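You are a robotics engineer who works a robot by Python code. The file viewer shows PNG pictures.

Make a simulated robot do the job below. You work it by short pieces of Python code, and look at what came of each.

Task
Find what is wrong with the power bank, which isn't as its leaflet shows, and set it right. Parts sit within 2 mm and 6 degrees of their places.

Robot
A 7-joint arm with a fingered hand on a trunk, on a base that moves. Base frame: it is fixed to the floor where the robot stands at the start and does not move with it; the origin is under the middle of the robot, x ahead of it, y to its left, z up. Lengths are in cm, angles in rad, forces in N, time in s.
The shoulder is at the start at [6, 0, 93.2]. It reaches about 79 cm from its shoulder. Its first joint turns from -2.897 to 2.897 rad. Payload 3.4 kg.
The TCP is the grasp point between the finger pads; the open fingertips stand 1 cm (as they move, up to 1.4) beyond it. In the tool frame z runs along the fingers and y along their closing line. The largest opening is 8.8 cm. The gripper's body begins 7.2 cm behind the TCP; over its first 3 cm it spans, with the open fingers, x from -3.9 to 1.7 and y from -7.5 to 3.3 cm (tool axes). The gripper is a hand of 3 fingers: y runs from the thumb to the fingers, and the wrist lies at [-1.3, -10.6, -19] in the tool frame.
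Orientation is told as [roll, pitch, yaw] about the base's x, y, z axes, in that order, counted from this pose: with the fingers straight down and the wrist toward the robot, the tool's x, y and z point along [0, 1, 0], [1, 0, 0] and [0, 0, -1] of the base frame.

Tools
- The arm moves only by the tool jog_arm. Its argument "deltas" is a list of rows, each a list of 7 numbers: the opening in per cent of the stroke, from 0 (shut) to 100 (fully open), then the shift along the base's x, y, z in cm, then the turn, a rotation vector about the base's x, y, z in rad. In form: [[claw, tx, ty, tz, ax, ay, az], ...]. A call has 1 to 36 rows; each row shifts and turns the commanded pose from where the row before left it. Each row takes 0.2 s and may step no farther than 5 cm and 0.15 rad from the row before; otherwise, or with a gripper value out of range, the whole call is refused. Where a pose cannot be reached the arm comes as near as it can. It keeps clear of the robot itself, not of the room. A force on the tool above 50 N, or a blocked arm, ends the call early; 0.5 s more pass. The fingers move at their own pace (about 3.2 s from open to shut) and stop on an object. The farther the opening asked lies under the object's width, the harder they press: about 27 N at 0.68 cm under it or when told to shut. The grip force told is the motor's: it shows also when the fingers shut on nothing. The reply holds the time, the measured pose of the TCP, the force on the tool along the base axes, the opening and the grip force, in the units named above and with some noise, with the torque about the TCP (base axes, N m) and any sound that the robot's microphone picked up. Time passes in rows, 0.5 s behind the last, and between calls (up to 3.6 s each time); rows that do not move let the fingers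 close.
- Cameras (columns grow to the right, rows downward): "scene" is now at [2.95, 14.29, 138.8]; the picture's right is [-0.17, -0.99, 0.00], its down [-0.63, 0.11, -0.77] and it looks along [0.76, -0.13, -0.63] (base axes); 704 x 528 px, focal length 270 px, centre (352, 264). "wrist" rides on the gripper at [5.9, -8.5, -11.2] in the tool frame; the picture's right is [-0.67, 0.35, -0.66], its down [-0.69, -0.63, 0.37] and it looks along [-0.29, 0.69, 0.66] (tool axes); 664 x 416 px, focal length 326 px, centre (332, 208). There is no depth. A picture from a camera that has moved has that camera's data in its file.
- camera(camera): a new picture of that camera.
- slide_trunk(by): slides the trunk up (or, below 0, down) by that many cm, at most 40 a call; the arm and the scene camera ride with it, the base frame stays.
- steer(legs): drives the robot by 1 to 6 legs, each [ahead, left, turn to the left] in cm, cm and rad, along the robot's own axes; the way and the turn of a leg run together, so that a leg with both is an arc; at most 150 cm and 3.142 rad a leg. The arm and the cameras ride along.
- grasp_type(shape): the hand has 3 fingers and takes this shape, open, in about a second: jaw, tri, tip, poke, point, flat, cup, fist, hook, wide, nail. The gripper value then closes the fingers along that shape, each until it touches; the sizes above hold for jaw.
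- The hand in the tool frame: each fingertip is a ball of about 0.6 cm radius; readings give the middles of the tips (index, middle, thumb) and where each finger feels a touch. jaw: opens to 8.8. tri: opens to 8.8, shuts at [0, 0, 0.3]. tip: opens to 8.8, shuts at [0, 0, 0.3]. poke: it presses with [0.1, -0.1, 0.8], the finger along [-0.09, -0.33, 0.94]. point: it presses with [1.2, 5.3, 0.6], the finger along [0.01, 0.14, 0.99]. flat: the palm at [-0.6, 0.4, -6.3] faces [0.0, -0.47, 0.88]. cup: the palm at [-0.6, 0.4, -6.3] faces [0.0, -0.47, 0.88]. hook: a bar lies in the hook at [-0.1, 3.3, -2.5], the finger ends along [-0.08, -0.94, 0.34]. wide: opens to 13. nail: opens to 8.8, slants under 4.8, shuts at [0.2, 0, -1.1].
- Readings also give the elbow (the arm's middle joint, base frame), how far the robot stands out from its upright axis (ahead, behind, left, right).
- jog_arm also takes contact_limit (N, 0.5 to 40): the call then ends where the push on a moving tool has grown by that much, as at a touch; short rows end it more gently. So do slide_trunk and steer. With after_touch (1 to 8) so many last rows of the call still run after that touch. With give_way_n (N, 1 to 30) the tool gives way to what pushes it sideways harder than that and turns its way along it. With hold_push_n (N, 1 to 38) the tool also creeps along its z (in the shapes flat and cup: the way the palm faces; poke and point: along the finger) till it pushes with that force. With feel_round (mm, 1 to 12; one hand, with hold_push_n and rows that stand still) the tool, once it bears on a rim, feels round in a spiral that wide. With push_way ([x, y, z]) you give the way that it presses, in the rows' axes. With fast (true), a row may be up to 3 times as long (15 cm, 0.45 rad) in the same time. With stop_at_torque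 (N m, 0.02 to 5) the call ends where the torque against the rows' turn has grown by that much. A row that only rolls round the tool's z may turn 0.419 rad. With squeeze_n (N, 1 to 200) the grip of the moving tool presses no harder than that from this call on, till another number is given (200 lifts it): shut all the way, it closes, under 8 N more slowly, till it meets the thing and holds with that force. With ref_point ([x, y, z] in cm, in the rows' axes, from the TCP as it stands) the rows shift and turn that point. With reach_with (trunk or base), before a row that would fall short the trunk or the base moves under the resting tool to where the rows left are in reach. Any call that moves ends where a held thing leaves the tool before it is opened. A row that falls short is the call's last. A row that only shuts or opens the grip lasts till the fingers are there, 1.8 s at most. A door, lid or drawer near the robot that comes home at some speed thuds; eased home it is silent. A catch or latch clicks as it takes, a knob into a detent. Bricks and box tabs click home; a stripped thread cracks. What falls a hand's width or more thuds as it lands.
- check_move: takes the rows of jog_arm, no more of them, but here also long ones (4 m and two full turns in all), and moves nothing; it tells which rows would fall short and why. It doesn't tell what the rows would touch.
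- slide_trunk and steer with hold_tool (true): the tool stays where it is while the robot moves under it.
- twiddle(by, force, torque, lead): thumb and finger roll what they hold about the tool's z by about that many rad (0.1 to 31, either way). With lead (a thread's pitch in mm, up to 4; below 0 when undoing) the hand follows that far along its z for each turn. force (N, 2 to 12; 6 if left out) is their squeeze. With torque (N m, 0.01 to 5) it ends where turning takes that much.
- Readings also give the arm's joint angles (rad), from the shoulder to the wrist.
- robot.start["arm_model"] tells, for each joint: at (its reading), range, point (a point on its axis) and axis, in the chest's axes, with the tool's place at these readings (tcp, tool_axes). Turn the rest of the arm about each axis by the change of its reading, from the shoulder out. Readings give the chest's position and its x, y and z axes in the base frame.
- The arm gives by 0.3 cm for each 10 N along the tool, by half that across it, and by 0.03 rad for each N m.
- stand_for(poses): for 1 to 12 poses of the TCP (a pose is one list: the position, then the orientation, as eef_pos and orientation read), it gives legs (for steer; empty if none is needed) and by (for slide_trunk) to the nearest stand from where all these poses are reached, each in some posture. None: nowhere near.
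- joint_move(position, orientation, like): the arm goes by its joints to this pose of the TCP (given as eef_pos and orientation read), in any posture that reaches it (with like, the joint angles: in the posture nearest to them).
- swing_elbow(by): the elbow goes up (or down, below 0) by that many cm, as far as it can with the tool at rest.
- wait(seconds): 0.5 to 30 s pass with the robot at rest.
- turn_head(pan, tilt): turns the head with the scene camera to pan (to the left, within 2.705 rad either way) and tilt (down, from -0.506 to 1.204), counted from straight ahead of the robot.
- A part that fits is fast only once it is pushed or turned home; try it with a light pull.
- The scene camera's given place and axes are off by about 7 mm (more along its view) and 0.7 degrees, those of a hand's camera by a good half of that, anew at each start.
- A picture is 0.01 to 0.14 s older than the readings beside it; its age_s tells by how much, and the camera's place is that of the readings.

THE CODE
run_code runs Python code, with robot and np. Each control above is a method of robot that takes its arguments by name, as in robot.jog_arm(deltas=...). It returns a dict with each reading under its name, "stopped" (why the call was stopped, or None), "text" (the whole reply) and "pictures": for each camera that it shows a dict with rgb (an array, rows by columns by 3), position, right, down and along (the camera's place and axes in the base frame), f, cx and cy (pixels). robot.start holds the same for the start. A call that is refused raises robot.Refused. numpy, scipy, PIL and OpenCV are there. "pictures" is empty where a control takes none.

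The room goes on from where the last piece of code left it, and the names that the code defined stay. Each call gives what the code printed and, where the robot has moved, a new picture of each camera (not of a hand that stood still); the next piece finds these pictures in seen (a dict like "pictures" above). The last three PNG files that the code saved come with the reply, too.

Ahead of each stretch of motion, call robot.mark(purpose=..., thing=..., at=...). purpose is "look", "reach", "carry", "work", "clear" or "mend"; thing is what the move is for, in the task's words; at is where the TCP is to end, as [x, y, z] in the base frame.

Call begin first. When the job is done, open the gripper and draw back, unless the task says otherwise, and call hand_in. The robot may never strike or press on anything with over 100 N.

Request:
begin()

```text
The code runs in /workdir/runs/start0.
clock: 0.0
eef_pos: [33.1, -26.97, 105.08]
orientation: [-0.001, 0.0, 0.002]
ft_force: [-0.2, 0.0, 0.3]
ft_torque: [0.02, 0.0, -0.01]
opening: 8.77
finger_force: 0.0
shape: jaw
fingertips: [[0.53, 4.94, 0.2], [-0.88, 5.01, 0.25], [-0.01, -5.0, 0.09]]
joint angles: [0.817, -0.059, -0.211, 1.59, 0.553, 1.288, -1.098]
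elbow: [6.69, -1.65, 119.59]
trunk travel left (down, up): [-40.5, 18.5]
robot x, y, heading: [-0.19, -0.22, 0.0]
stands out: [39.6, 24.5, 23.8, 33.0]
chest position: [-0.06, -0.01, 93.11]
chest axes: [[1.0, 0.0, 0.0007], [0.0, 1.0, -0.0002], [-0.0007, 0.0002, 1.0]]
head pan, tilt: [-0.169, 0.688]
at 0 s; pictures: scene, wrist
```

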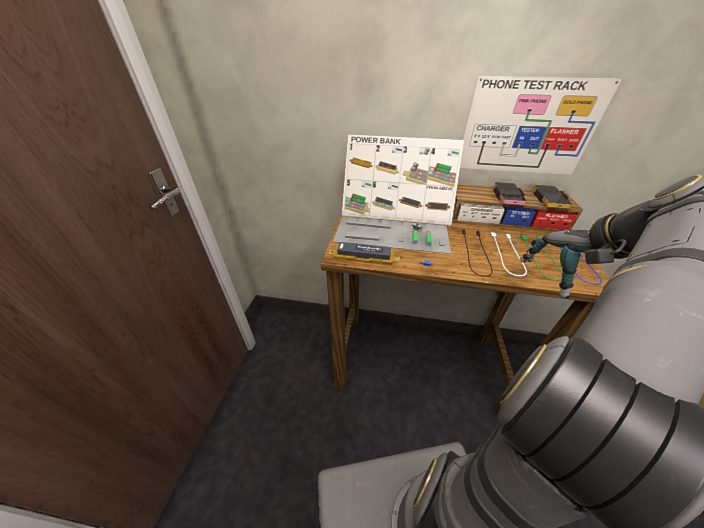

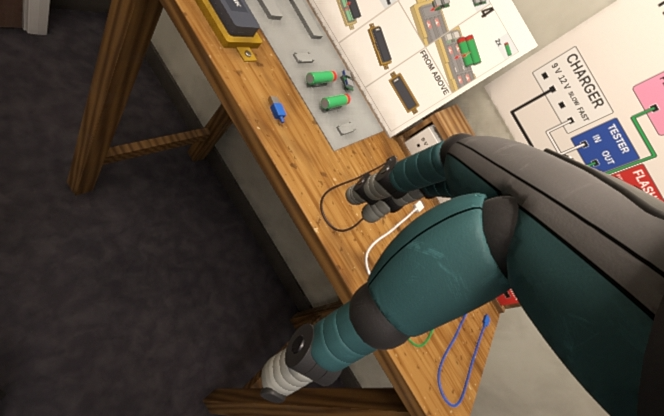

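```python
from PIL import Image
import cv2, os
print(robot.start.keys())
P=robot.start['pictures']
for k,v in P.items():
    print(k,{a:b for a,b in v.items() if a!='rgb'})
def crop(pic,box,s,name):
    im=Image.fromarray(pic['rgb'] if isinstance(pic,dict) else pic).crop(box)
    im=im.resize((int(im.width*s),int(im.height*s)),Image.LANCZOS); im.save(name)
crop(P['scene'],(315,125,475,285),6,'a.png')
crop(P['wrist'],(180,0,540,200),3,'b.png')
print(robot.start['arm_model'])
```

```text
dict_keys(['stopped', 'text', 'clock', 'eef_pos', 'orientation', 'ft_force', 'ft_torque', 'opening', 'finger_force', 'shape', 'fingertips', 'joint angles', 'elbow', 'trunk travel left (down, up)', 'robot x, y, heading', 'stands out', 'chest position', 'chest axes', 'head pan, tilt', 'pictures', 'arm_model'])
scene {'position': array([  2.95,  14.29, 138.8 ]), 'right': array([-1.677e-01, -9.858e-01,  1.000e-04]), 'down': array([-0.6252,  0.1063, -0.7732]), 'along': array([ 0.7622, -0.1297, -0.6342]), 'f': 269.5, 'cx': 352.0, 'cy': 264.0, 'age_s': 0.046}
wrist {'position': array([ 24.68, -21.16, 116.26]), 'right': array([ 0.3473, -0.6704,  0.6557]), 'down': array([-0.6302, -0.6847, -0.3662]), 'along': array([ 0.6945, -0.286 , -0.6601]), 'f': 326.0, 'cx': 332.0, 'cy': 208.0, 'age_s': 0.031}
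{'at': [0.81629, -0.05952, -0.21084, 1.58912, 0.55327, 1.28788, -1.09834], 'range': [[-2.86234, 2.86234], [-1.46608, 2.05949], [-2.56563, 2.56563], [0.03491, 2.56563], [-2.86234, 2.86234], [-2.00713, 2.00713], [-3.00197, 3.00197]], 'point': [[6.05, -0.01, -15.32], [6.06, -0.02, 0.03], [5.75, 0.32, 7.83], [6.79, -1.82, 26.22], [11.82, -10.23, 30.03], [22.73, -28.29, 30.86], [26.94, -28.29, 25.27]], 'axis': [[-0.0007, 0.0002, -1.0], [0.7287, 0.6849, -0.0004], [-0.0401, 0.0432, 0.9983], [0.8556, 0.5175, 0.012], [0.5168, -0.8552, 0.0393], [0.7119, 0.4547, 0.5352], [0.6009, 0.0, -0.7993]], 'slides': [False, False, False, False, False, False, False], 'tcp': [33.3, -27.02, 11.87], 'tool_axes': [[0.0002, 1.0, 0.0002], [1.0, -0.0002, -0.0011], [-0.0011, 0.0002, -1.0]]}
at 0 s; pictures: a.png, b.png
```

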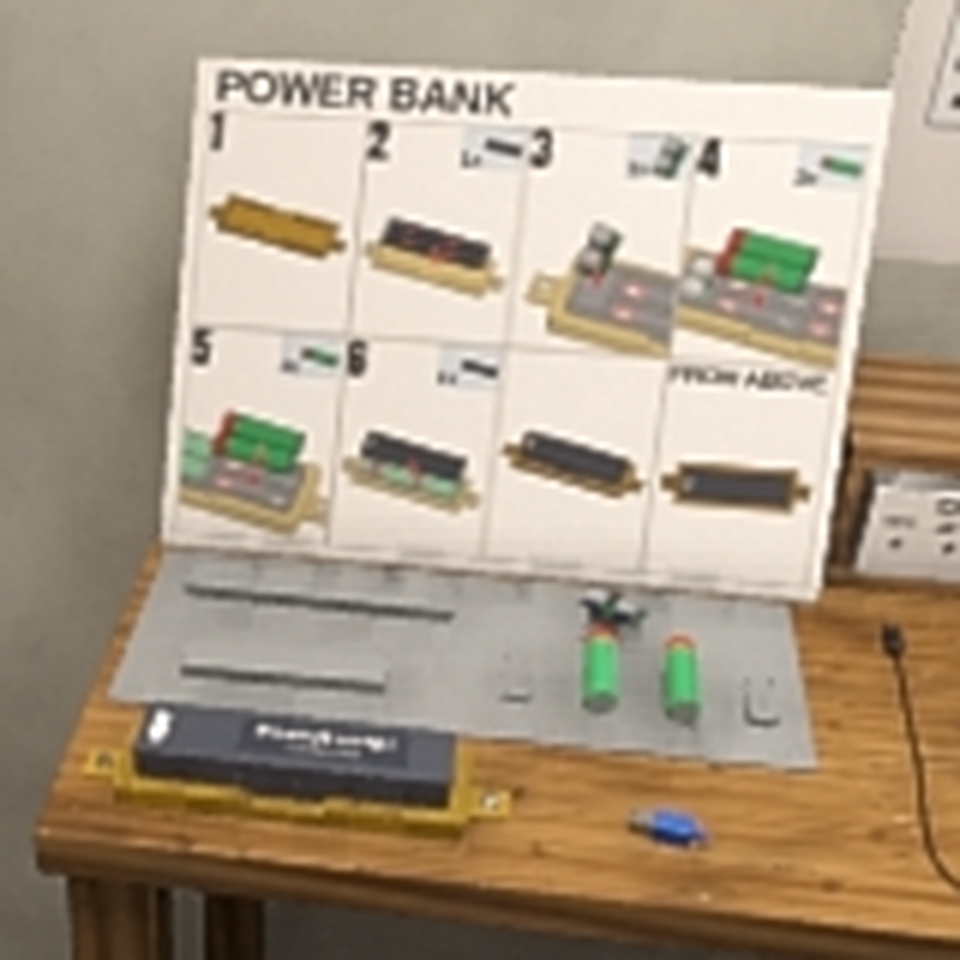

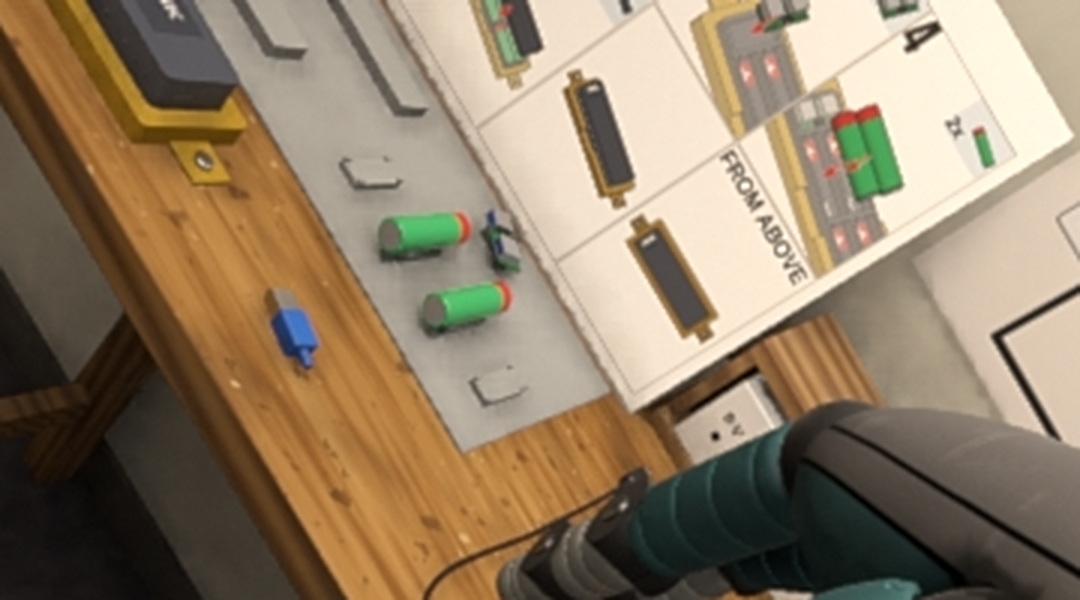

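```python
def ray(p,u,v):
    d=np.array(p['along'])+np.array(p['right'])*(u-p['cx'])/p['f']+np.array(p['down'])*(v-p['cy'])/p['f']
    return np.array(p['position'],float),d/np.linalg.norm(d)
def tri(*obs):
    A=np.zeros((3,3));b=np.zeros(3);R=[]
    for p,u,v in obs:
        o,d=ray(p,u,v);M=np.eye(3)-np.outer(d,d);A+=M;b+=M@o;R.append((o,M))
    x=np.linalg.solve(A,b)
    return x.round(2),[round(float(np.linalg.norm(M@(x-o))),2) for o,M in R]
def onz(p,u,v,z):
    o,d=ray(p,u,v);return (o+d*(z-o[2])/d[2]).round(2)
def proj(p,X):
    d=np.array(X,float)-p['position'];z=d@p['along']
    return np.array([p['cx']+p['f']*(d@p['right'])/z,p['cy']+p['f']*(d@p['down'])/z]).T
S0,W0=P['scene'],P['wrist']
s=lambda x,y:(S0,315+x/6,125+y/6); w=lambda x,y:(W0,180+x/3,y/3)
print('usb',tri(s(670,828),w(295,333)))
print('screw',tri(s(490,802),w(204,160)))
print('mat corner',tri(s(817,768),w(466,452)))
print('leaflet corner',tri(s(820,600),w(632,410)))
print('leaflet top corner',tri(s(893,92),w(1073,135)))
print('cell',tri(s(600,700),w(390,238)))
for n,q in dict(tl=(38,835),lscrew=(103,762),rs=(490,802),tfr=(960,915),ll=(163,545)).items():
    print(n,onz(*s(*q),76))
```

```text
usb (array([ 63.69, -19.85,  85.24]), [0.12, 0.12])
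screw (array([ 67.37, -11.18,  85.36]), [0.04, 0.04])
mat corner (array([ 68.36, -30.47,  84.48]), [0.02, 0.02])
leaflet corner (array([ 84.43, -38.26,  85.2 ]), [0.2, 0.2])
leaflet top corner (array([ 97.24, -42.55, 112.21]), [0.4, 0.4])
cell (array([ 74.11, -19.6 ,  86.3 ]), [0.11, 0.11])
tl [80.22 12.56 76.  ]
lscrew [86.96  7.81 76.  ]
rs [ 78.73 -15.66  76.  ]
tfr [ 64.02 -39.31  76.  ]
ll [1.1437e+02 2.0000e-02 7.6000e+01]
at 0 s; pictures: none, as the robot has not moved
```

```python
for n,q in dict(tl=(38,835),lscrew=(103,762),rs=(490,802),tfr=(960,915),ll=(163,545),lr=(820,600),matl=(108,697),matr=(817,768),rib1l=(182,678),rib1r=(385,695),rib2l=(185,597),rib2r=(455,622),board=(610,612),c1=(600,680),c2=(682,690),e1=(517,690),e2=(762,710)).items():
    print(n,onz(*s(*q),84.8))
print(onz(S0,600,297,84.8),onz(S0,340,387,0),onz(S0,505,410,0),onz(S0,255,347,0),onz(S0,160,527,0),onz(S0,256,310,0))
print(onz(S0,319,470,30),onz(S0,462,443,30))
```

```text
tl [69.39 12.8  84.8 ]
lscrew [75.19  8.72 84.8 ]
rs [ 68.11 -11.47  84.8 ]
tfr [ 55.46 -31.8   84.8 ]
ll [98.76  2.02 84.8 ]
lr [ 84.7  -38.41  84.8 ]
matl [81.48  7.72 84.8 ]
matr [ 68.01 -30.23  84.8 ]
rib1l [82.72  3.14 84.8 ]
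rib1r [78.95 -8.37 84.8 ]
rib2l [91.87  1.57 84.8 ]
rib2r [ 86.06 -14.66  84.8 ]
board [ 85.56 -24.66  84.8 ]
c1 [ 78.34 -21.38  84.8 ]
c2 [ 76.52 -25.79  84.8 ]
e1 [ 78.15 -16.18  84.8 ]
e2 [ 73.79 -29.58  84.8 ]
[ 42.32 -61.57  84.8 ] [71.05  9.05  0.  ] [ 46.22 -68.98   0.  ] [103.19  55.32   0.  ] [30.09 81.88  0.  ] [132.51  57.69   0.  ]
[30.02 20.71 30.  ] [ 29.35 -29.46  30.  ]
at 0 s; pictures: none, as the robot has not moved
```

```python
from scipy.spatial.transform import Rotation as Rot
from scipy.optimize import least_squares
AM=robot.start['arm_model']
R0=np.array([[0,1,0],[1,0,0],[0,0,-1.]]).T
def Rof(o): return Rot.from_euler('xyz',o).as_matrix()@R0
def oof(R): return Rot.from_matrix(R@R0.T).as_euler('xyz')
def fk(q):
    R=np.eye(3);t=np.zeros(3);pts=[]
    for i in range(7):
        p=np.array(AM['point'][i]);a=np.array(AM['axis'][i]);a=a/np.linalg.norm(a)
        pts.append(R@p+t)
        Ri=Rot.from_rotvec(a*(q[i]-AM['at'][i])).as_matrix()
        t=R@(p-Ri@p)+t;R=R@Ri
    return R@np.array(AM['tcp'])+t,R@np.array(AM['tool_axes']).T,pts
lo,hi=np.array(AM['range']).T
def ik(p,R,q0):
    def f(q):
        a,B,_=fk(q);return np.r_[a-p,30*Rot.from_matrix(B@R.T).as_rotvec(),0.05*(q-q0)]
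    r=least_squares(f,np.clip(q0,lo+.01,hi-.01),bounds=(lo,hi));return r.x,np.linalg.norm(r.fun[:6])
q0=np.array(AM['at'])
for (n0,l0,tz) in [(22,18,-10),(22,25,-10),(26,22,-10),(26,22,-15),(28,18,-15)]:
    print(n0,l0,tz)
    for nm,(n,l,z,yaw) in dict(lid=(67.8,23.2,87,0),hov=(66,23.2,100,0),rib2=(86,24.3,88,0),cellA=(79,5,86,1.57),cellB=(79,5,86,-1.57),board=(87,6,86,0),boardA=(87,6,86,1.57)).items():
        q,e=ik(np.array([n-n0,l-l0,z-93.1-tz]),Rof([0,0,yaw]),q0);print('  ',nm,q.round(2),round(e,2),fk(q)[2][3].round(0))
```

```text
22 18 -10
   lid [ 0.74 -0.28  0.75  1.98  0.24  0.73 -0.08] 0.0 [ 4.  5. 26.]
   hov [ 0.72 -0.29  0.66  1.58  0.21  1.15 -0.05] 0.0 [ 4.  5. 26.]
   rib2 [-0.26  0.56 -0.26  1.02  0.11  0.93  0.05] 0.0 [22.  3. 20.]
   cellA [ 0.44  1.07  0.04  0.24  0.62  1.98 -1.76] 3.22 [ 28. -10.  10.]
   cellB [-0.35  0.78 -0.84  0.91 -0.07  1.45  1.31] 0.0 [26.  4. 17.]
   board [ 0.16  0.69 -0.22  0.87  0.38  0.98 -0.4 ] 0.0 [25. -4. 18.]
   boardA [ 0.38  1.09  0.07  0.24  0.59  1.82 -1.74] 8.7 [29. -9.  9.]
22 25 -10
   lid [ 0.62 -0.22  0.45  1.99  0.28  0.73 -0.3 ] 0.0 [ 5.  3. 26.]
   hov [ 0.65 -0.24  0.42  1.58  0.24  1.15 -0.23] 0.0 [ 4.  3. 26.]
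   rib2 [-0.09  0.55 -0.23  1.04  0.19  0.93 -0.13] 0.0 [22.  1. 21.]
   cellA [ 0.54  1.08  0.04  0.24  0.6   1.99 -1.87] 5.81 [ 27. -13.   9.]
   cellB [-0.17  0.82 -0.84  0.83 -0.01  1.41  1.18] 0.0 [27.  1. 16.]
   board [ 0.32  0.88 -0.22  0.56  0.46  1.13 -0.49] 0.0 [27. -8. 14.]
   boardA [ 0.48  1.1   0.05  0.24  0.6   1.83 -1.84] 10.93 [ 28. -11.   9.]
26 22 -10
   lid [ 0.74 -0.45  0.57  2.13  0.46  0.79 -0.37] 0.0 [ 1.  7. 25.]
   hov [ 0.79 -0.45  0.5   1.71  0.39  1.21 -0.29] 0.0 [ 1.  7. 25.]
   rib2 [-0.11  0.35 -0.11  1.31  0.04  0.83  0.  ] 0.0 [18.  1. 23.]
   cellA [ 0.64  1.06  0.73  0.31  0.01  2.01 -1.76] 1.89 [ 27. -13.  11.]
   cellB [ 2.6  -1.29  1.2   1.2   0.97  1.54  0.73] 0.0 [29. 10.  8.]
   board [ 0.27  0.55 -0.17  1.1   0.4   0.93 -0.53] 0.0 [22. -5. 21.]
   boardA [ 0.46  1.08  0.06  0.24  0.6   1.91 -1.8 ] 7.08 [ 28. -11.   9.]
26 22 -15
   lid [ 0.76 -0.45  0.54  1.97  0.42  0.94 -0.33] 0.0 [ 1.  7. 25.]
   hov [ 0.77 -0.35  0.49  1.47  0.32  1.35 -0.21] 0.0 [ 3.  5. 26.]
   rib2 [-0.1   0.37 -0.11  1.12  0.04  1.   -0.  ] 0.0 [19.  1. 23.]
   cellA [ 0.69  0.96  0.8   0.37  0.    2.01 -1.7 ] 3.75 [ 25. -13.  13.]
   cellB [ 2.7  -1.21  1.14  1.01  0.98  1.66  0.74] 0.0 [29.  7. 10.]
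   board [ 0.27  0.58 -0.19  0.88  0.38  1.1  -0.47] 0.0 [22. -5. 20.]
   boardA [ 0.47  1.01  0.06  0.24  0.62  1.94 -1.76] 8.69 [ 27. -11.  11.]
28 18 -15
   lid [ 0.8  -0.6   0.63  2.02  0.51  0.99 -0.29] 0.0 [-1. 10. 23.]
   hov [ 0.86 -0.48  0.58  1.52  0.41  1.39 -0.19] 0.0 [ 1.  8. 24.]
   rib2 [-0.14  0.29 -0.02  1.23 -0.08  0.98  0.14] 0.0 [17.  1. 24.]
   cellA [ 0.68  0.92  0.85  0.44  0.    2.01 -1.63] 1.05 [ 25. -12.  14.]
   cellB [ 2.51 -1.22  1.12  1.18  0.89  1.65  0.73] 0.0 [27. 12. 10.]
   board [ 0.21  0.41 -0.13  1.14  0.29  0.99 -0.4 ] 0.0 [19. -3. 23.]
   boardA [ 0.42  0.99  0.08  0.24  0.62  1.97 -1.69] 6.02 [28. -9. 11.]
at 0 s; pictures: none, as the robot has not moved
```

```python
th=-0.349
V=np.array([[np.sin(th)/th,-(1-np.cos(th))/th],[(1-np.cos(th))/th,np.sin(th)/th]])
ab=np.linalg.solve(V,np.array([30.94+.19,8.97+.22]));print(ab)
robot.mark(purpose="reach",thing="power bank",at=[52.8,-27.7,105])
r=robot.steer(legs=[[float(ab[0]),float(ab[1]),th]])
print(r['text'])
```

```text
[29.20972961 14.52871582]
clock: 2.2
eef_pos: [52.99, -27.41, 105.04]
orientation: [0.0, -0.002, -0.346]
ft_force: [-0.3, 0.5, 0.2]
ft_torque: [-0.03, -0.02, 0.02]
opening: 8.76
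finger_force: 0.1
shape: jaw
fingertips: [[0.53, 4.94, 0.2], [-0.88, 5.01, 0.25], [-0.01, -5.0, 0.09]]
joint angles: [0.817, -0.059, -0.211, 1.59, 0.553, 1.286, -1.098]
elbow: [36.73, 5.33, 119.37]
trunk travel left (down, up): [-40.5, 18.5]
robot x, y, heading: [31.3, 9.37, -0.345]
stands out: [39.5, 27.3, 24.8, 33.0]
chest position: [30.84, 9.27, 93.21]
chest axes: [[0.9404, -0.3402, 0.0012], [0.3402, 0.9404, 0.0001], [-0.0012, 0.0003, 1.0]]
head pan, tilt: [-0.169, 0.688]
at 2 s; pictures: scene, wrist
```

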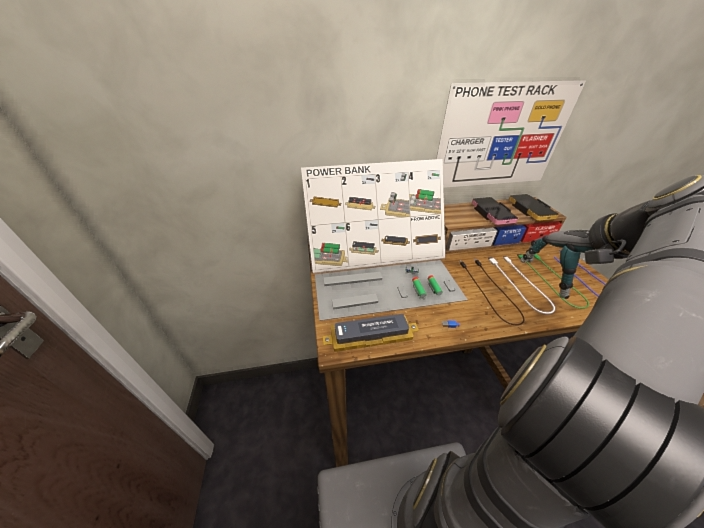

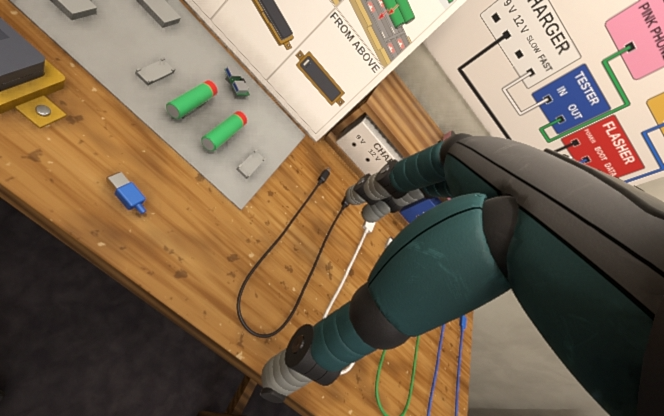

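```python
def shot(cam,n=6):
    ims=[];ps=[]
    for i in range(n):
        p=robot.camera(camera=cam)['pictures'][cam];ims.append(p['rgb'].astype(float));ps.append(p)
    p=dict(p);p['rgb']=np.mean(ims,0).round().astype(np.uint8)
    for k in('position','right','down','along'): p[k]=np.mean([q[k] for q in ps],0)
    p['sd']=np.std([q['position'] for q in ps],0)
    return p
S1=shot('scene');W1=shot('wrist')
print(S1['position'],S1['sd'],W1['position'],W1['sd'])
crop(S1,(295,155,455,275),7,'a.png')
crop(S1,(305,250,475,370),7,'b.png')
crop(W1,(0,0,440,230),3,'c.png')
```

```text
[ 38.58  21.73 138.81] [7.10542736e-15 0.00000000e+00 2.84217094e-14] [ 47.03 -19.   116.22] [0.00000000e+00 0.00000000e+00 1.42108547e-14]
at 2 s; pictures: a.png, b.png, c.png
```

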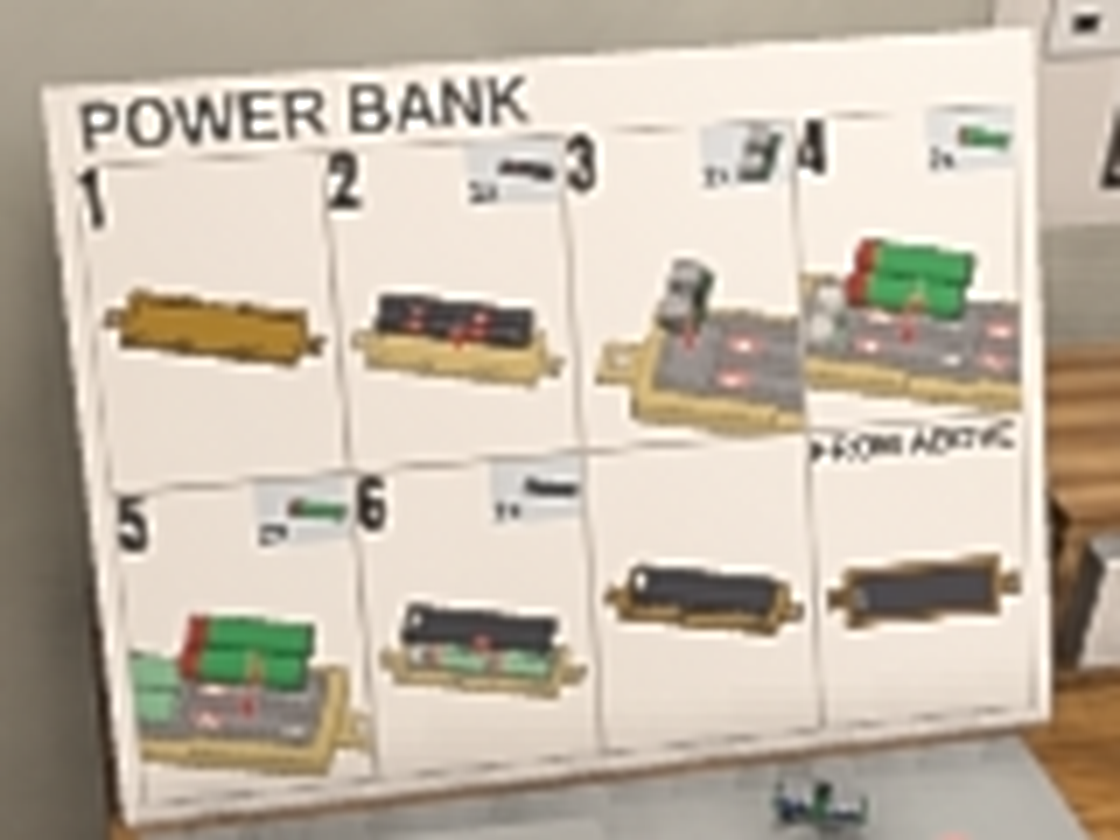

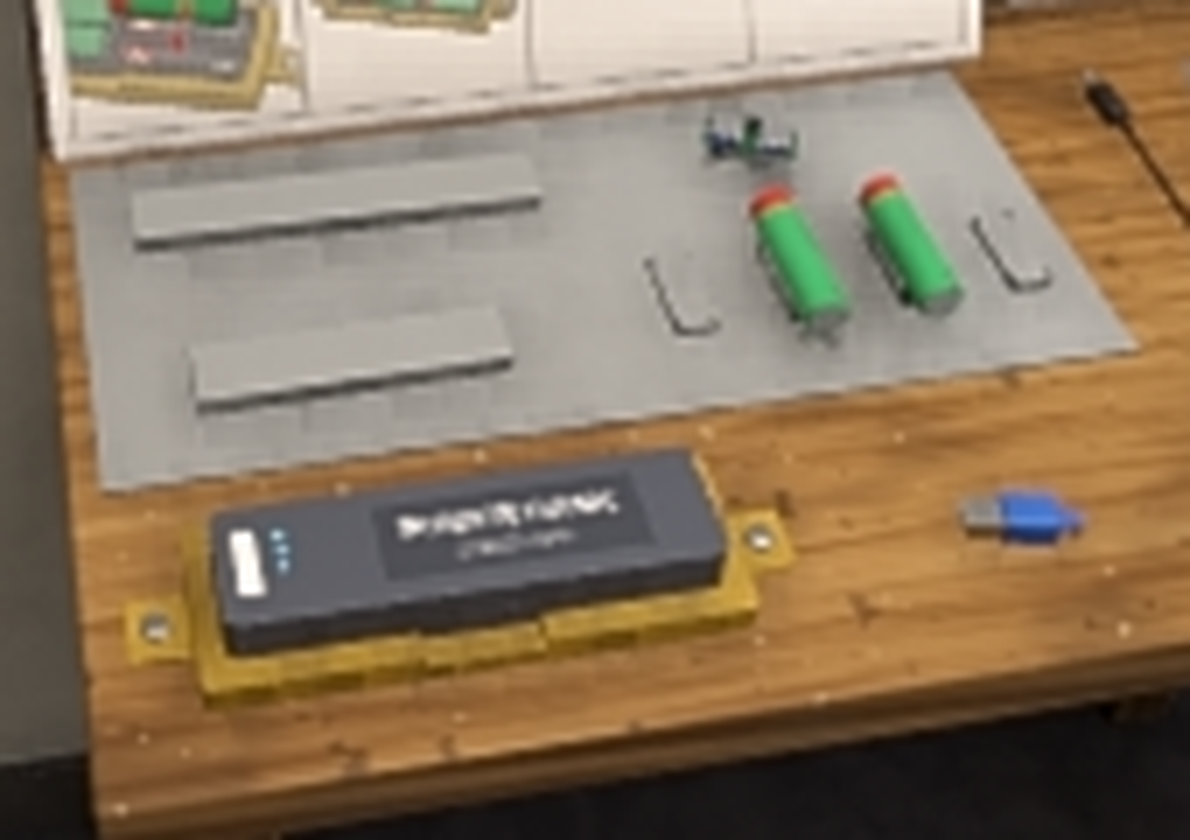

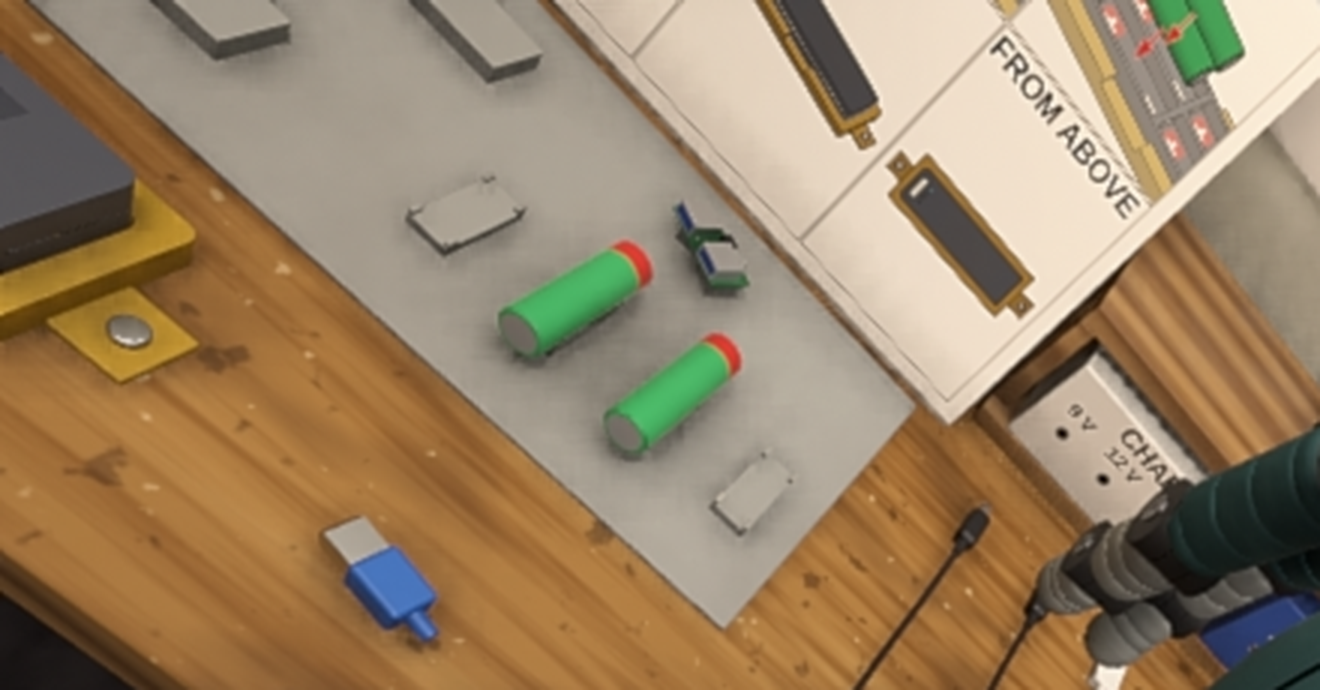

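```python
psi=-0.345
RT=Rot.from_euler('z',psi).as_matrix()
toT=lambda x:(RT.T@np.array(x,float)).round(2)
toB=lambda x:RT@np.array(x,float)
s1=lambda x,y:(S1,305+x/7,250+y/7); w1=lambda x,y:(W1,x/3,y/3)
def T3(*o):
    x,e=tri(*o);return toT(x),e
print('screw',T3(s1(760,539),w1(129,331),w(204,160),s(490,802)), T3(w1(129,331),w(204,160)),T3(s1(760,539),s(490,802)))
print('matc',T3(s1(1140,348),w1(724,629),w(466,452),s(817,768)),T3(w1(724,629),w(466,452)),T3(s1(1140,348),s(817,768)))
print('lidTR',T3(s1(692,451),w1(135,175)))
print('rest1',T3(s1(514,355),w1(217,42)),T3(s1(500,303),w1(290,24)))
print('rest2',T3(s1(542,197),w1(492,66)),T3(s1(532,152),w1(541,54)))
for n,q in dict(TL=(210,513),TR=(692,451),BR=(726,554),BL=(226,627)).items(): print(n,toT(onz(*s1(*q),87.8)))
for n,q in dict(a=(190,347),b=(500,303),c=(514,355),d=(196,402),e=(133,195),f=(532,152),g=(542,197),h=(136,241),n1=(420,633),n2=(542,617)).items(): print(n,toT(onz(*s1(*q),85.8)))
print(toT(r['eef_pos']))
```

```text
screw (array([66.49, 12.  , 85.78]), [0.06, 0.3, 0.15, 0.31]) (array([65.9 , 11.49, 86.38]), [0.04, 0.04]) (array([66.08, 12.25, 86.33]), [0.08, 0.08])
matc (array([72.71, -5.55, 85.66]), [0.04, 0.44, 0.3, 0.49]) (array([71.85, -5.79, 86.35]), [0.16, 0.16]) (array([72.08, -4.91, 86.38]), [0.06, 0.06])
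lidTR (array([68.42, 14.09, 88.5 ]), [0.11, 0.11])
rest1 (array([75.55, 18.4 , 86.35]), [0.21, 0.21]) (array([78.17, 18.32, 86.48]), [0.2, 0.2])
rest2 (array([84.08, 15.1 , 86.3 ]), [0.12, 0.12]) (array([86.63, 14.88, 86.46]), [0.18, 0.18])
TL [69.28 30.63 87.8 ]
TR [69.1 13.8 87.8]
BR [64.72 14.08 87.8 ]
BL [64.72 30.68 87.8 ]
a [78.84 30.31 85.8 ]
b [79.09 18.09 85.8 ]
c [76.33 18.22 85.8 ]
d [76.04 30.41 85.8 ]
e [87.81 31.67 85.8 ]
f [87.63 14.58 85.8 ]
g [84.79 14.89 85.8 ]
h [85.03 31.8  85.8 ]
n1 [64.8 24.3 85.8]
n2 [64.73 20.18 85.8 ]
[ 59.14  -7.87 105.04]
at 2 s; pictures: none, as the robot has not moved
```

```python
last=r
def state(r):
    global last
    last=r
    o=Rot.from_matrix(RT.T@Rof(r['orientation'])@R0.T).as_euler('xyz').round(3)
    print('T',toT(r['eef_pos']),o,'F',toT(r['ft_force']),'M',toT(r['ft_torque']),'open',r['opening'],'grip',r['finger_force'],'stop',r['stopped'])
    for ln in r['text'].split('\n'):
        if not ln.startswith(('clock','eef_pos','orientation','ft_','opening','finger_force','trunk t','robot x','stands','chest','head','elbow','shape')): print('   ',ln)
def RTof(o): return RT@Rof(o)
def mkrows(way,step=3.0,rstep=0.12,start=None,ease=True):
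    # way: list of (pT, oT, opening); smooth speed profile along the polyline, corners rounded
    p0=np.array(last['eef_pos'],float) if start is None else start[0]
    Ra=Rof(last['orientation']) if start is None else start[1]
    Ps=[p0];Rs=[Ra];G=[]
    for p,o,g in way:
        Ps.append(toB(p));Rs.append(RTof(o) if o is not None else Rs[-1]);G.append(g)
    rv=[Rot.from_matrix(Rs[i+1]@Rs[i].T).as_rotvec() for i in range(len(G))]
    L=np.array([max(np.linalg.norm(Ps[i+1]-Ps[i])/step,np.linalg.norm(rv[i])/rstep,1e-3) for i in range(len(G))])
    C=np.r_[0,np.cumsum(L)];n=int(np.ceil(C[-1]))+(2 if ease else 0)
    v=np.ones(n)
    if ease: 
        v=np.minimum(1,np.minimum(np.arange(1,n+1),np.arange(n,0,-1))/3)
    S=np.cumsum(v)/v.sum()*C[-1]
    rows=[];pp=p0;Rp=Ra
    for s_ in S:
        i=min(np.searchsorted(C,s_-1e-9)-1,len(G)-1);i=max(i,0);t=(s_-C[i])/L[i]
        p=Ps[i]+(Ps[i+1]-Ps[i])*t;R=Rot.from_rotvec(rv[i]*t).as_matrix()@Rs[i]
        rows.append([float(G[i]),*map(float,p-pp),*map(float,Rot.from_matrix(R@Rp.T).as_rotvec())]);pp=p;Rp=R
    return rows
def go(way,step=3.0,rstep=0.12,ease=True,**k):
    r=robot.jog_arm(deltas=mkrows(way,step,rstep,ease=ease),**k);state(r);return r
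def mark(purpose,thing,pT): robot.mark(purpose=purpose,thing=thing,at=[float(x) for x in toB(pT).round(1)])
way=[((65.5,22.3,103),(0,0,0),85)]
print(robot.check_move(deltas=mkrows(way))['text'])
mark('reach','power bank lid',(66.5,22.3,88))
r=go(way,step=3.5)
S2=shot('scene',4);W2=shot('wrist',4)
crop(W2,(0,0,664,416),2,'a.png')
```

```text
every row is in reach
fingertips at the last pose, as now bent (base frame): [[74.1, -2.3, 102.8], [73.7, -3.6, 102.7], [64.6, 0.6, 102.9]]
T [ 65.63  22.3  103.03] [-0.002  0.    -0.001] F [ 1.29  0.25 -0.2 ] M [0.03 0.01 0.03] open 7.24 grip 0.0 stop None
    fingertips: [[0.49, 4.29, 0.25], [-0.9, 4.26, 0.3], [0.03, -4.38, 0.25]]
    joint angles: [0.653, -0.524, 0.487, 1.997, 0.389, 0.986, -0.255]
    joints allow a turn about the tool's z of: [0.0, -2.094]
at 6 s; pictures: scene, wrist, a.png
```

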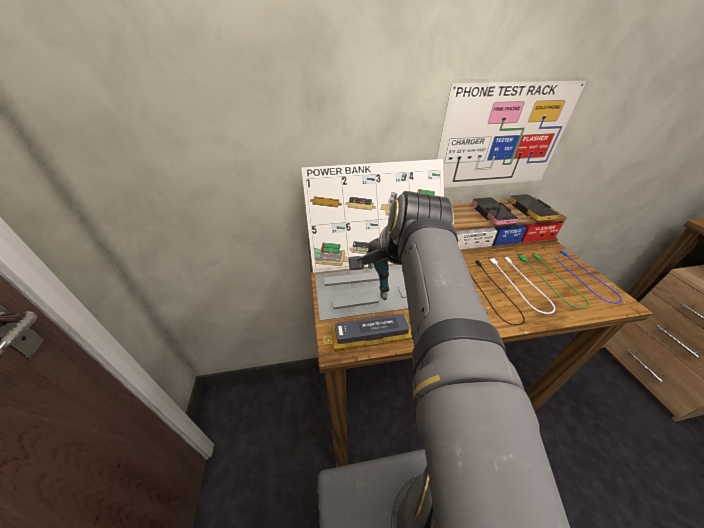

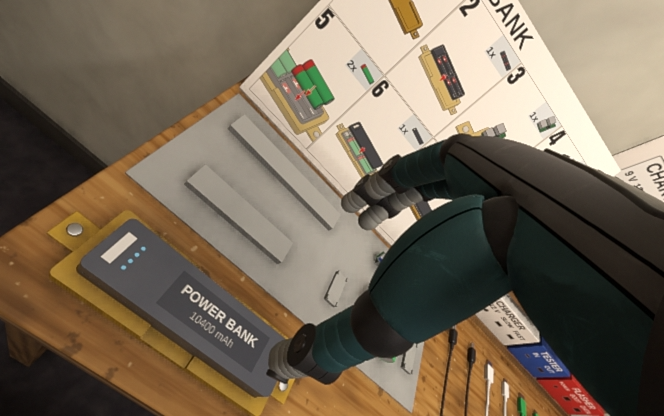

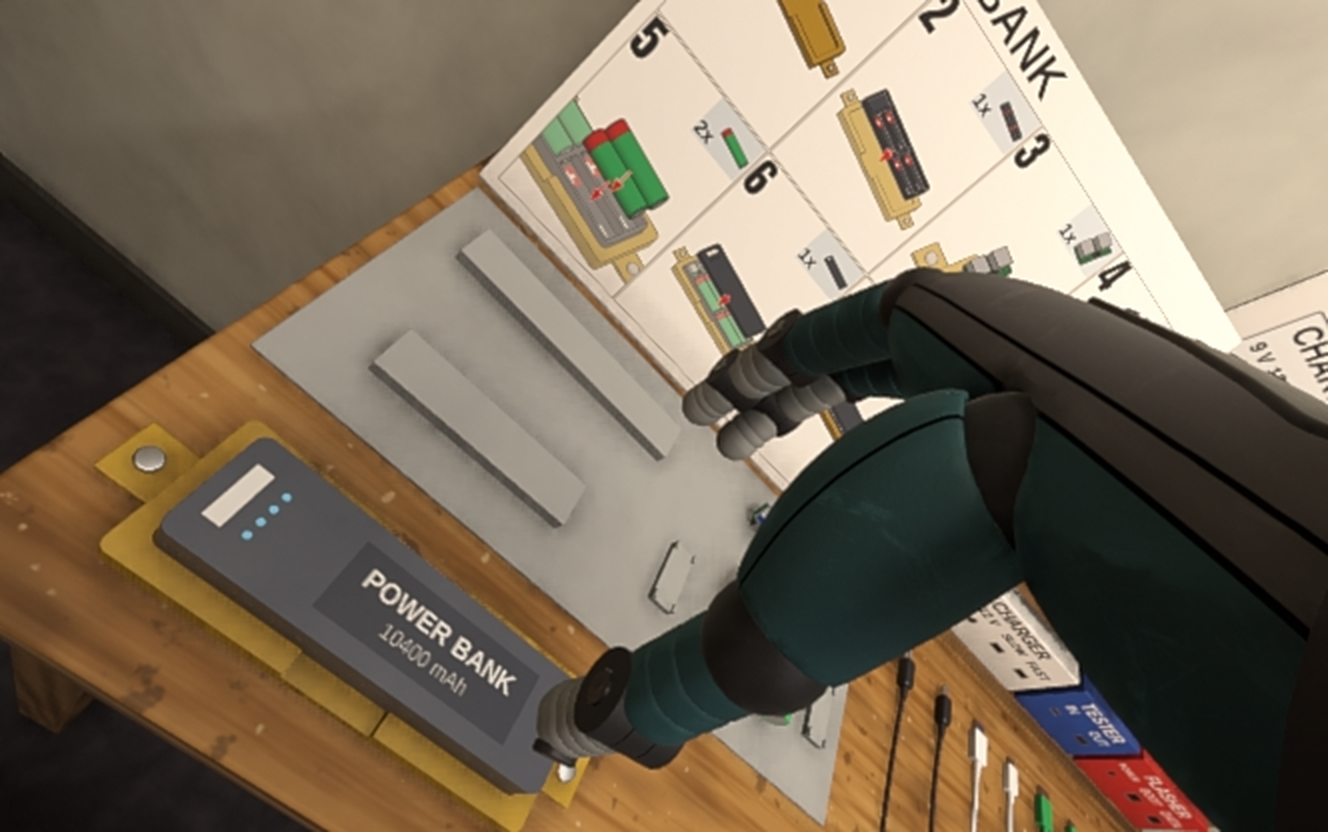

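```python
w2=lambda x,y:(W2,x/2,y/2)
print('matc',T3(w1(724,629),w2(826,826)))
print('rest1',T3(w1(217,42),w2(562,524)),T3(w1(290,24),w2(586,486)))
print('rest1 foot',T3(w1(220,58),w2(556,528)))
print('rest2',T3(w1(492,66),w2(665,455)),T3(w1(541,54),w2(682,426)))
print('rest2 foot',T3(w1(489,82),w2(657,461)))
def overlay(p,pts,box,sc,name,circ=None):
    im=np.array(Image.fromarray(p['rgb']).crop(box).resize((int((box[2]-box[0])*sc),int((box[3]-box[1])*sc)),Image.BICUBIC))
    for X in pts:
        u=(proj(p,X)-box[:2])*sc;c=tuple(int(round(a)) for a in u)
        cv2.circle(im,c,2,(255,0,0),-1)
        if circ: cv2.circle(im,c,int(sc*p['f']*circ/((np.array(X)-p['position'])@p['along'])),(255,255,0),1)
    Image.fromarray(im).save(name)
def tips(r): return [np.array(r['eef_pos'])+Rof(r['orientation'])@np.array(t) for t in r['fingertips']]
r2=r
overlay(W2,tips(r),(240,150,440,400),4,'a.png',0.6)
crop(W2,(40,200,200,330),8,'b.png')
crop(W2,(130,290,310,416),7,'c.png')
```

```text
matc (array([71.99, -5.69, 86.22]), [0.12, 0.12])
rest1 (array([75.34, 18.3 , 86.37]), [0.07, 0.07]) (array([78.09, 18.29, 86.42]), [0.1, 0.1])
rest1 foot (array([75.4 , 18.21, 85.73]), [0.01, 0.01])
rest2 (array([83.83, 14.96, 86.55]), [0.13, 0.13]) (array([86.66, 14.86, 86.52]), [0.24, 0.24])
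rest2 foot (array([83.82, 14.86, 85.77]), [0.06, 0.06])
at 6 s; pictures: a.png, b.png, c.png
```

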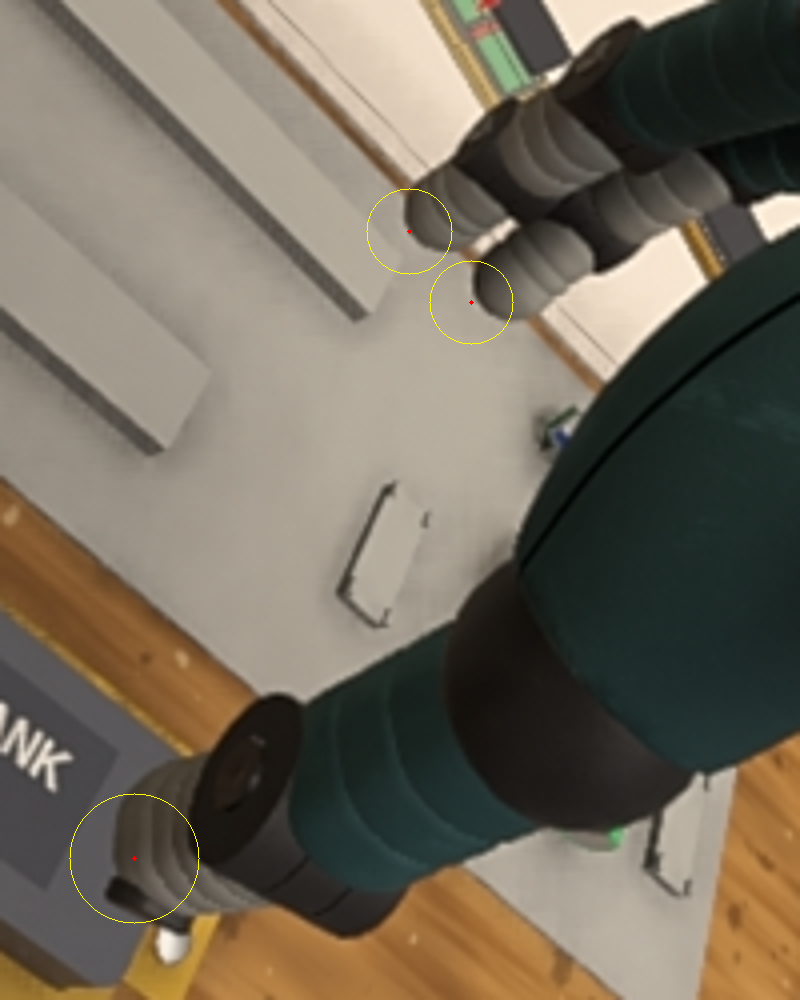

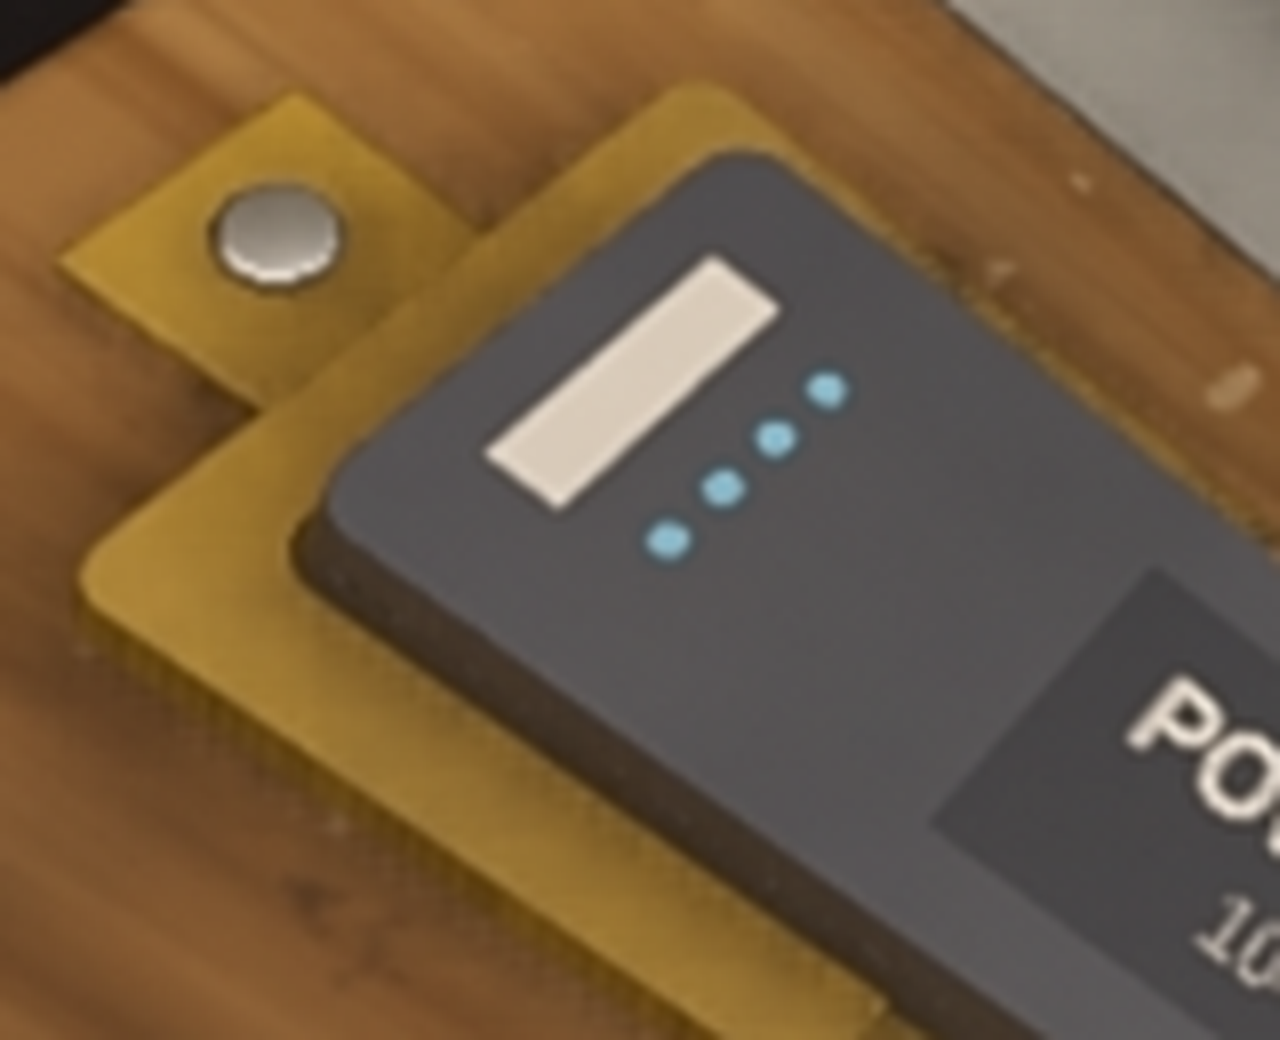

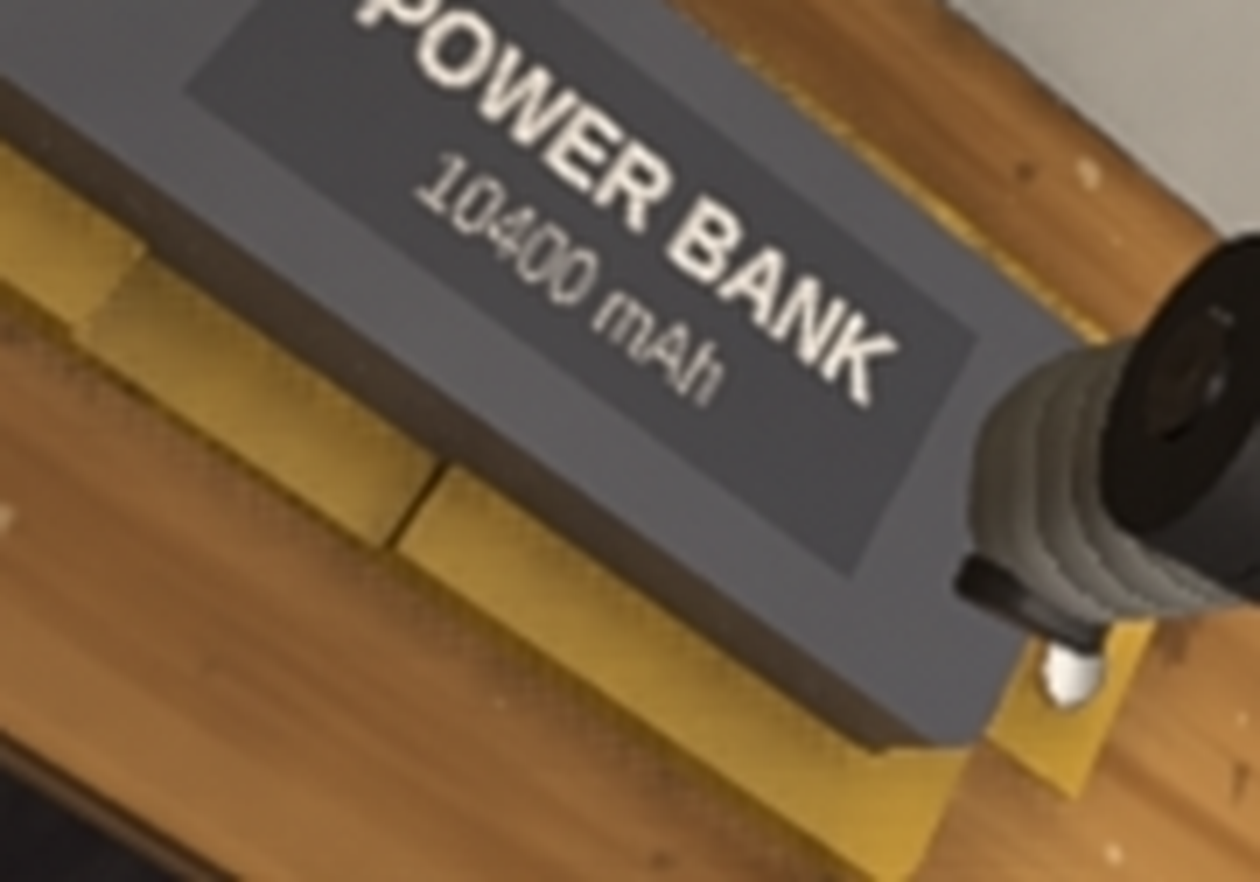

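```python
r=robot.slide_trunk(by=-10);state(r);r3=r
S3=shot('scene',4);W3=shot('wrist',4)
crop(W3,(0,0,664,416),2,'a.png')
crop(S3,(295,225,465,355),7,'b.png')
```

```text
T [65.61 22.12 93.03] [ 0.     0.    -0.001] F [-0.62  0.84  0.  ] M [-0.03 -0.01 -0.03] open 7.24 grip 0.1 stop None
    fingertips: [[0.49, 4.29, 0.25], [-0.9, 4.26, 0.3], [0.03, -4.38, 0.25]]
    joint angles: [0.635, -0.517, 0.473, 1.995, 0.375, 0.983, -0.248]
at 7 s; pictures: scene, wrist, a.png, b.png
```

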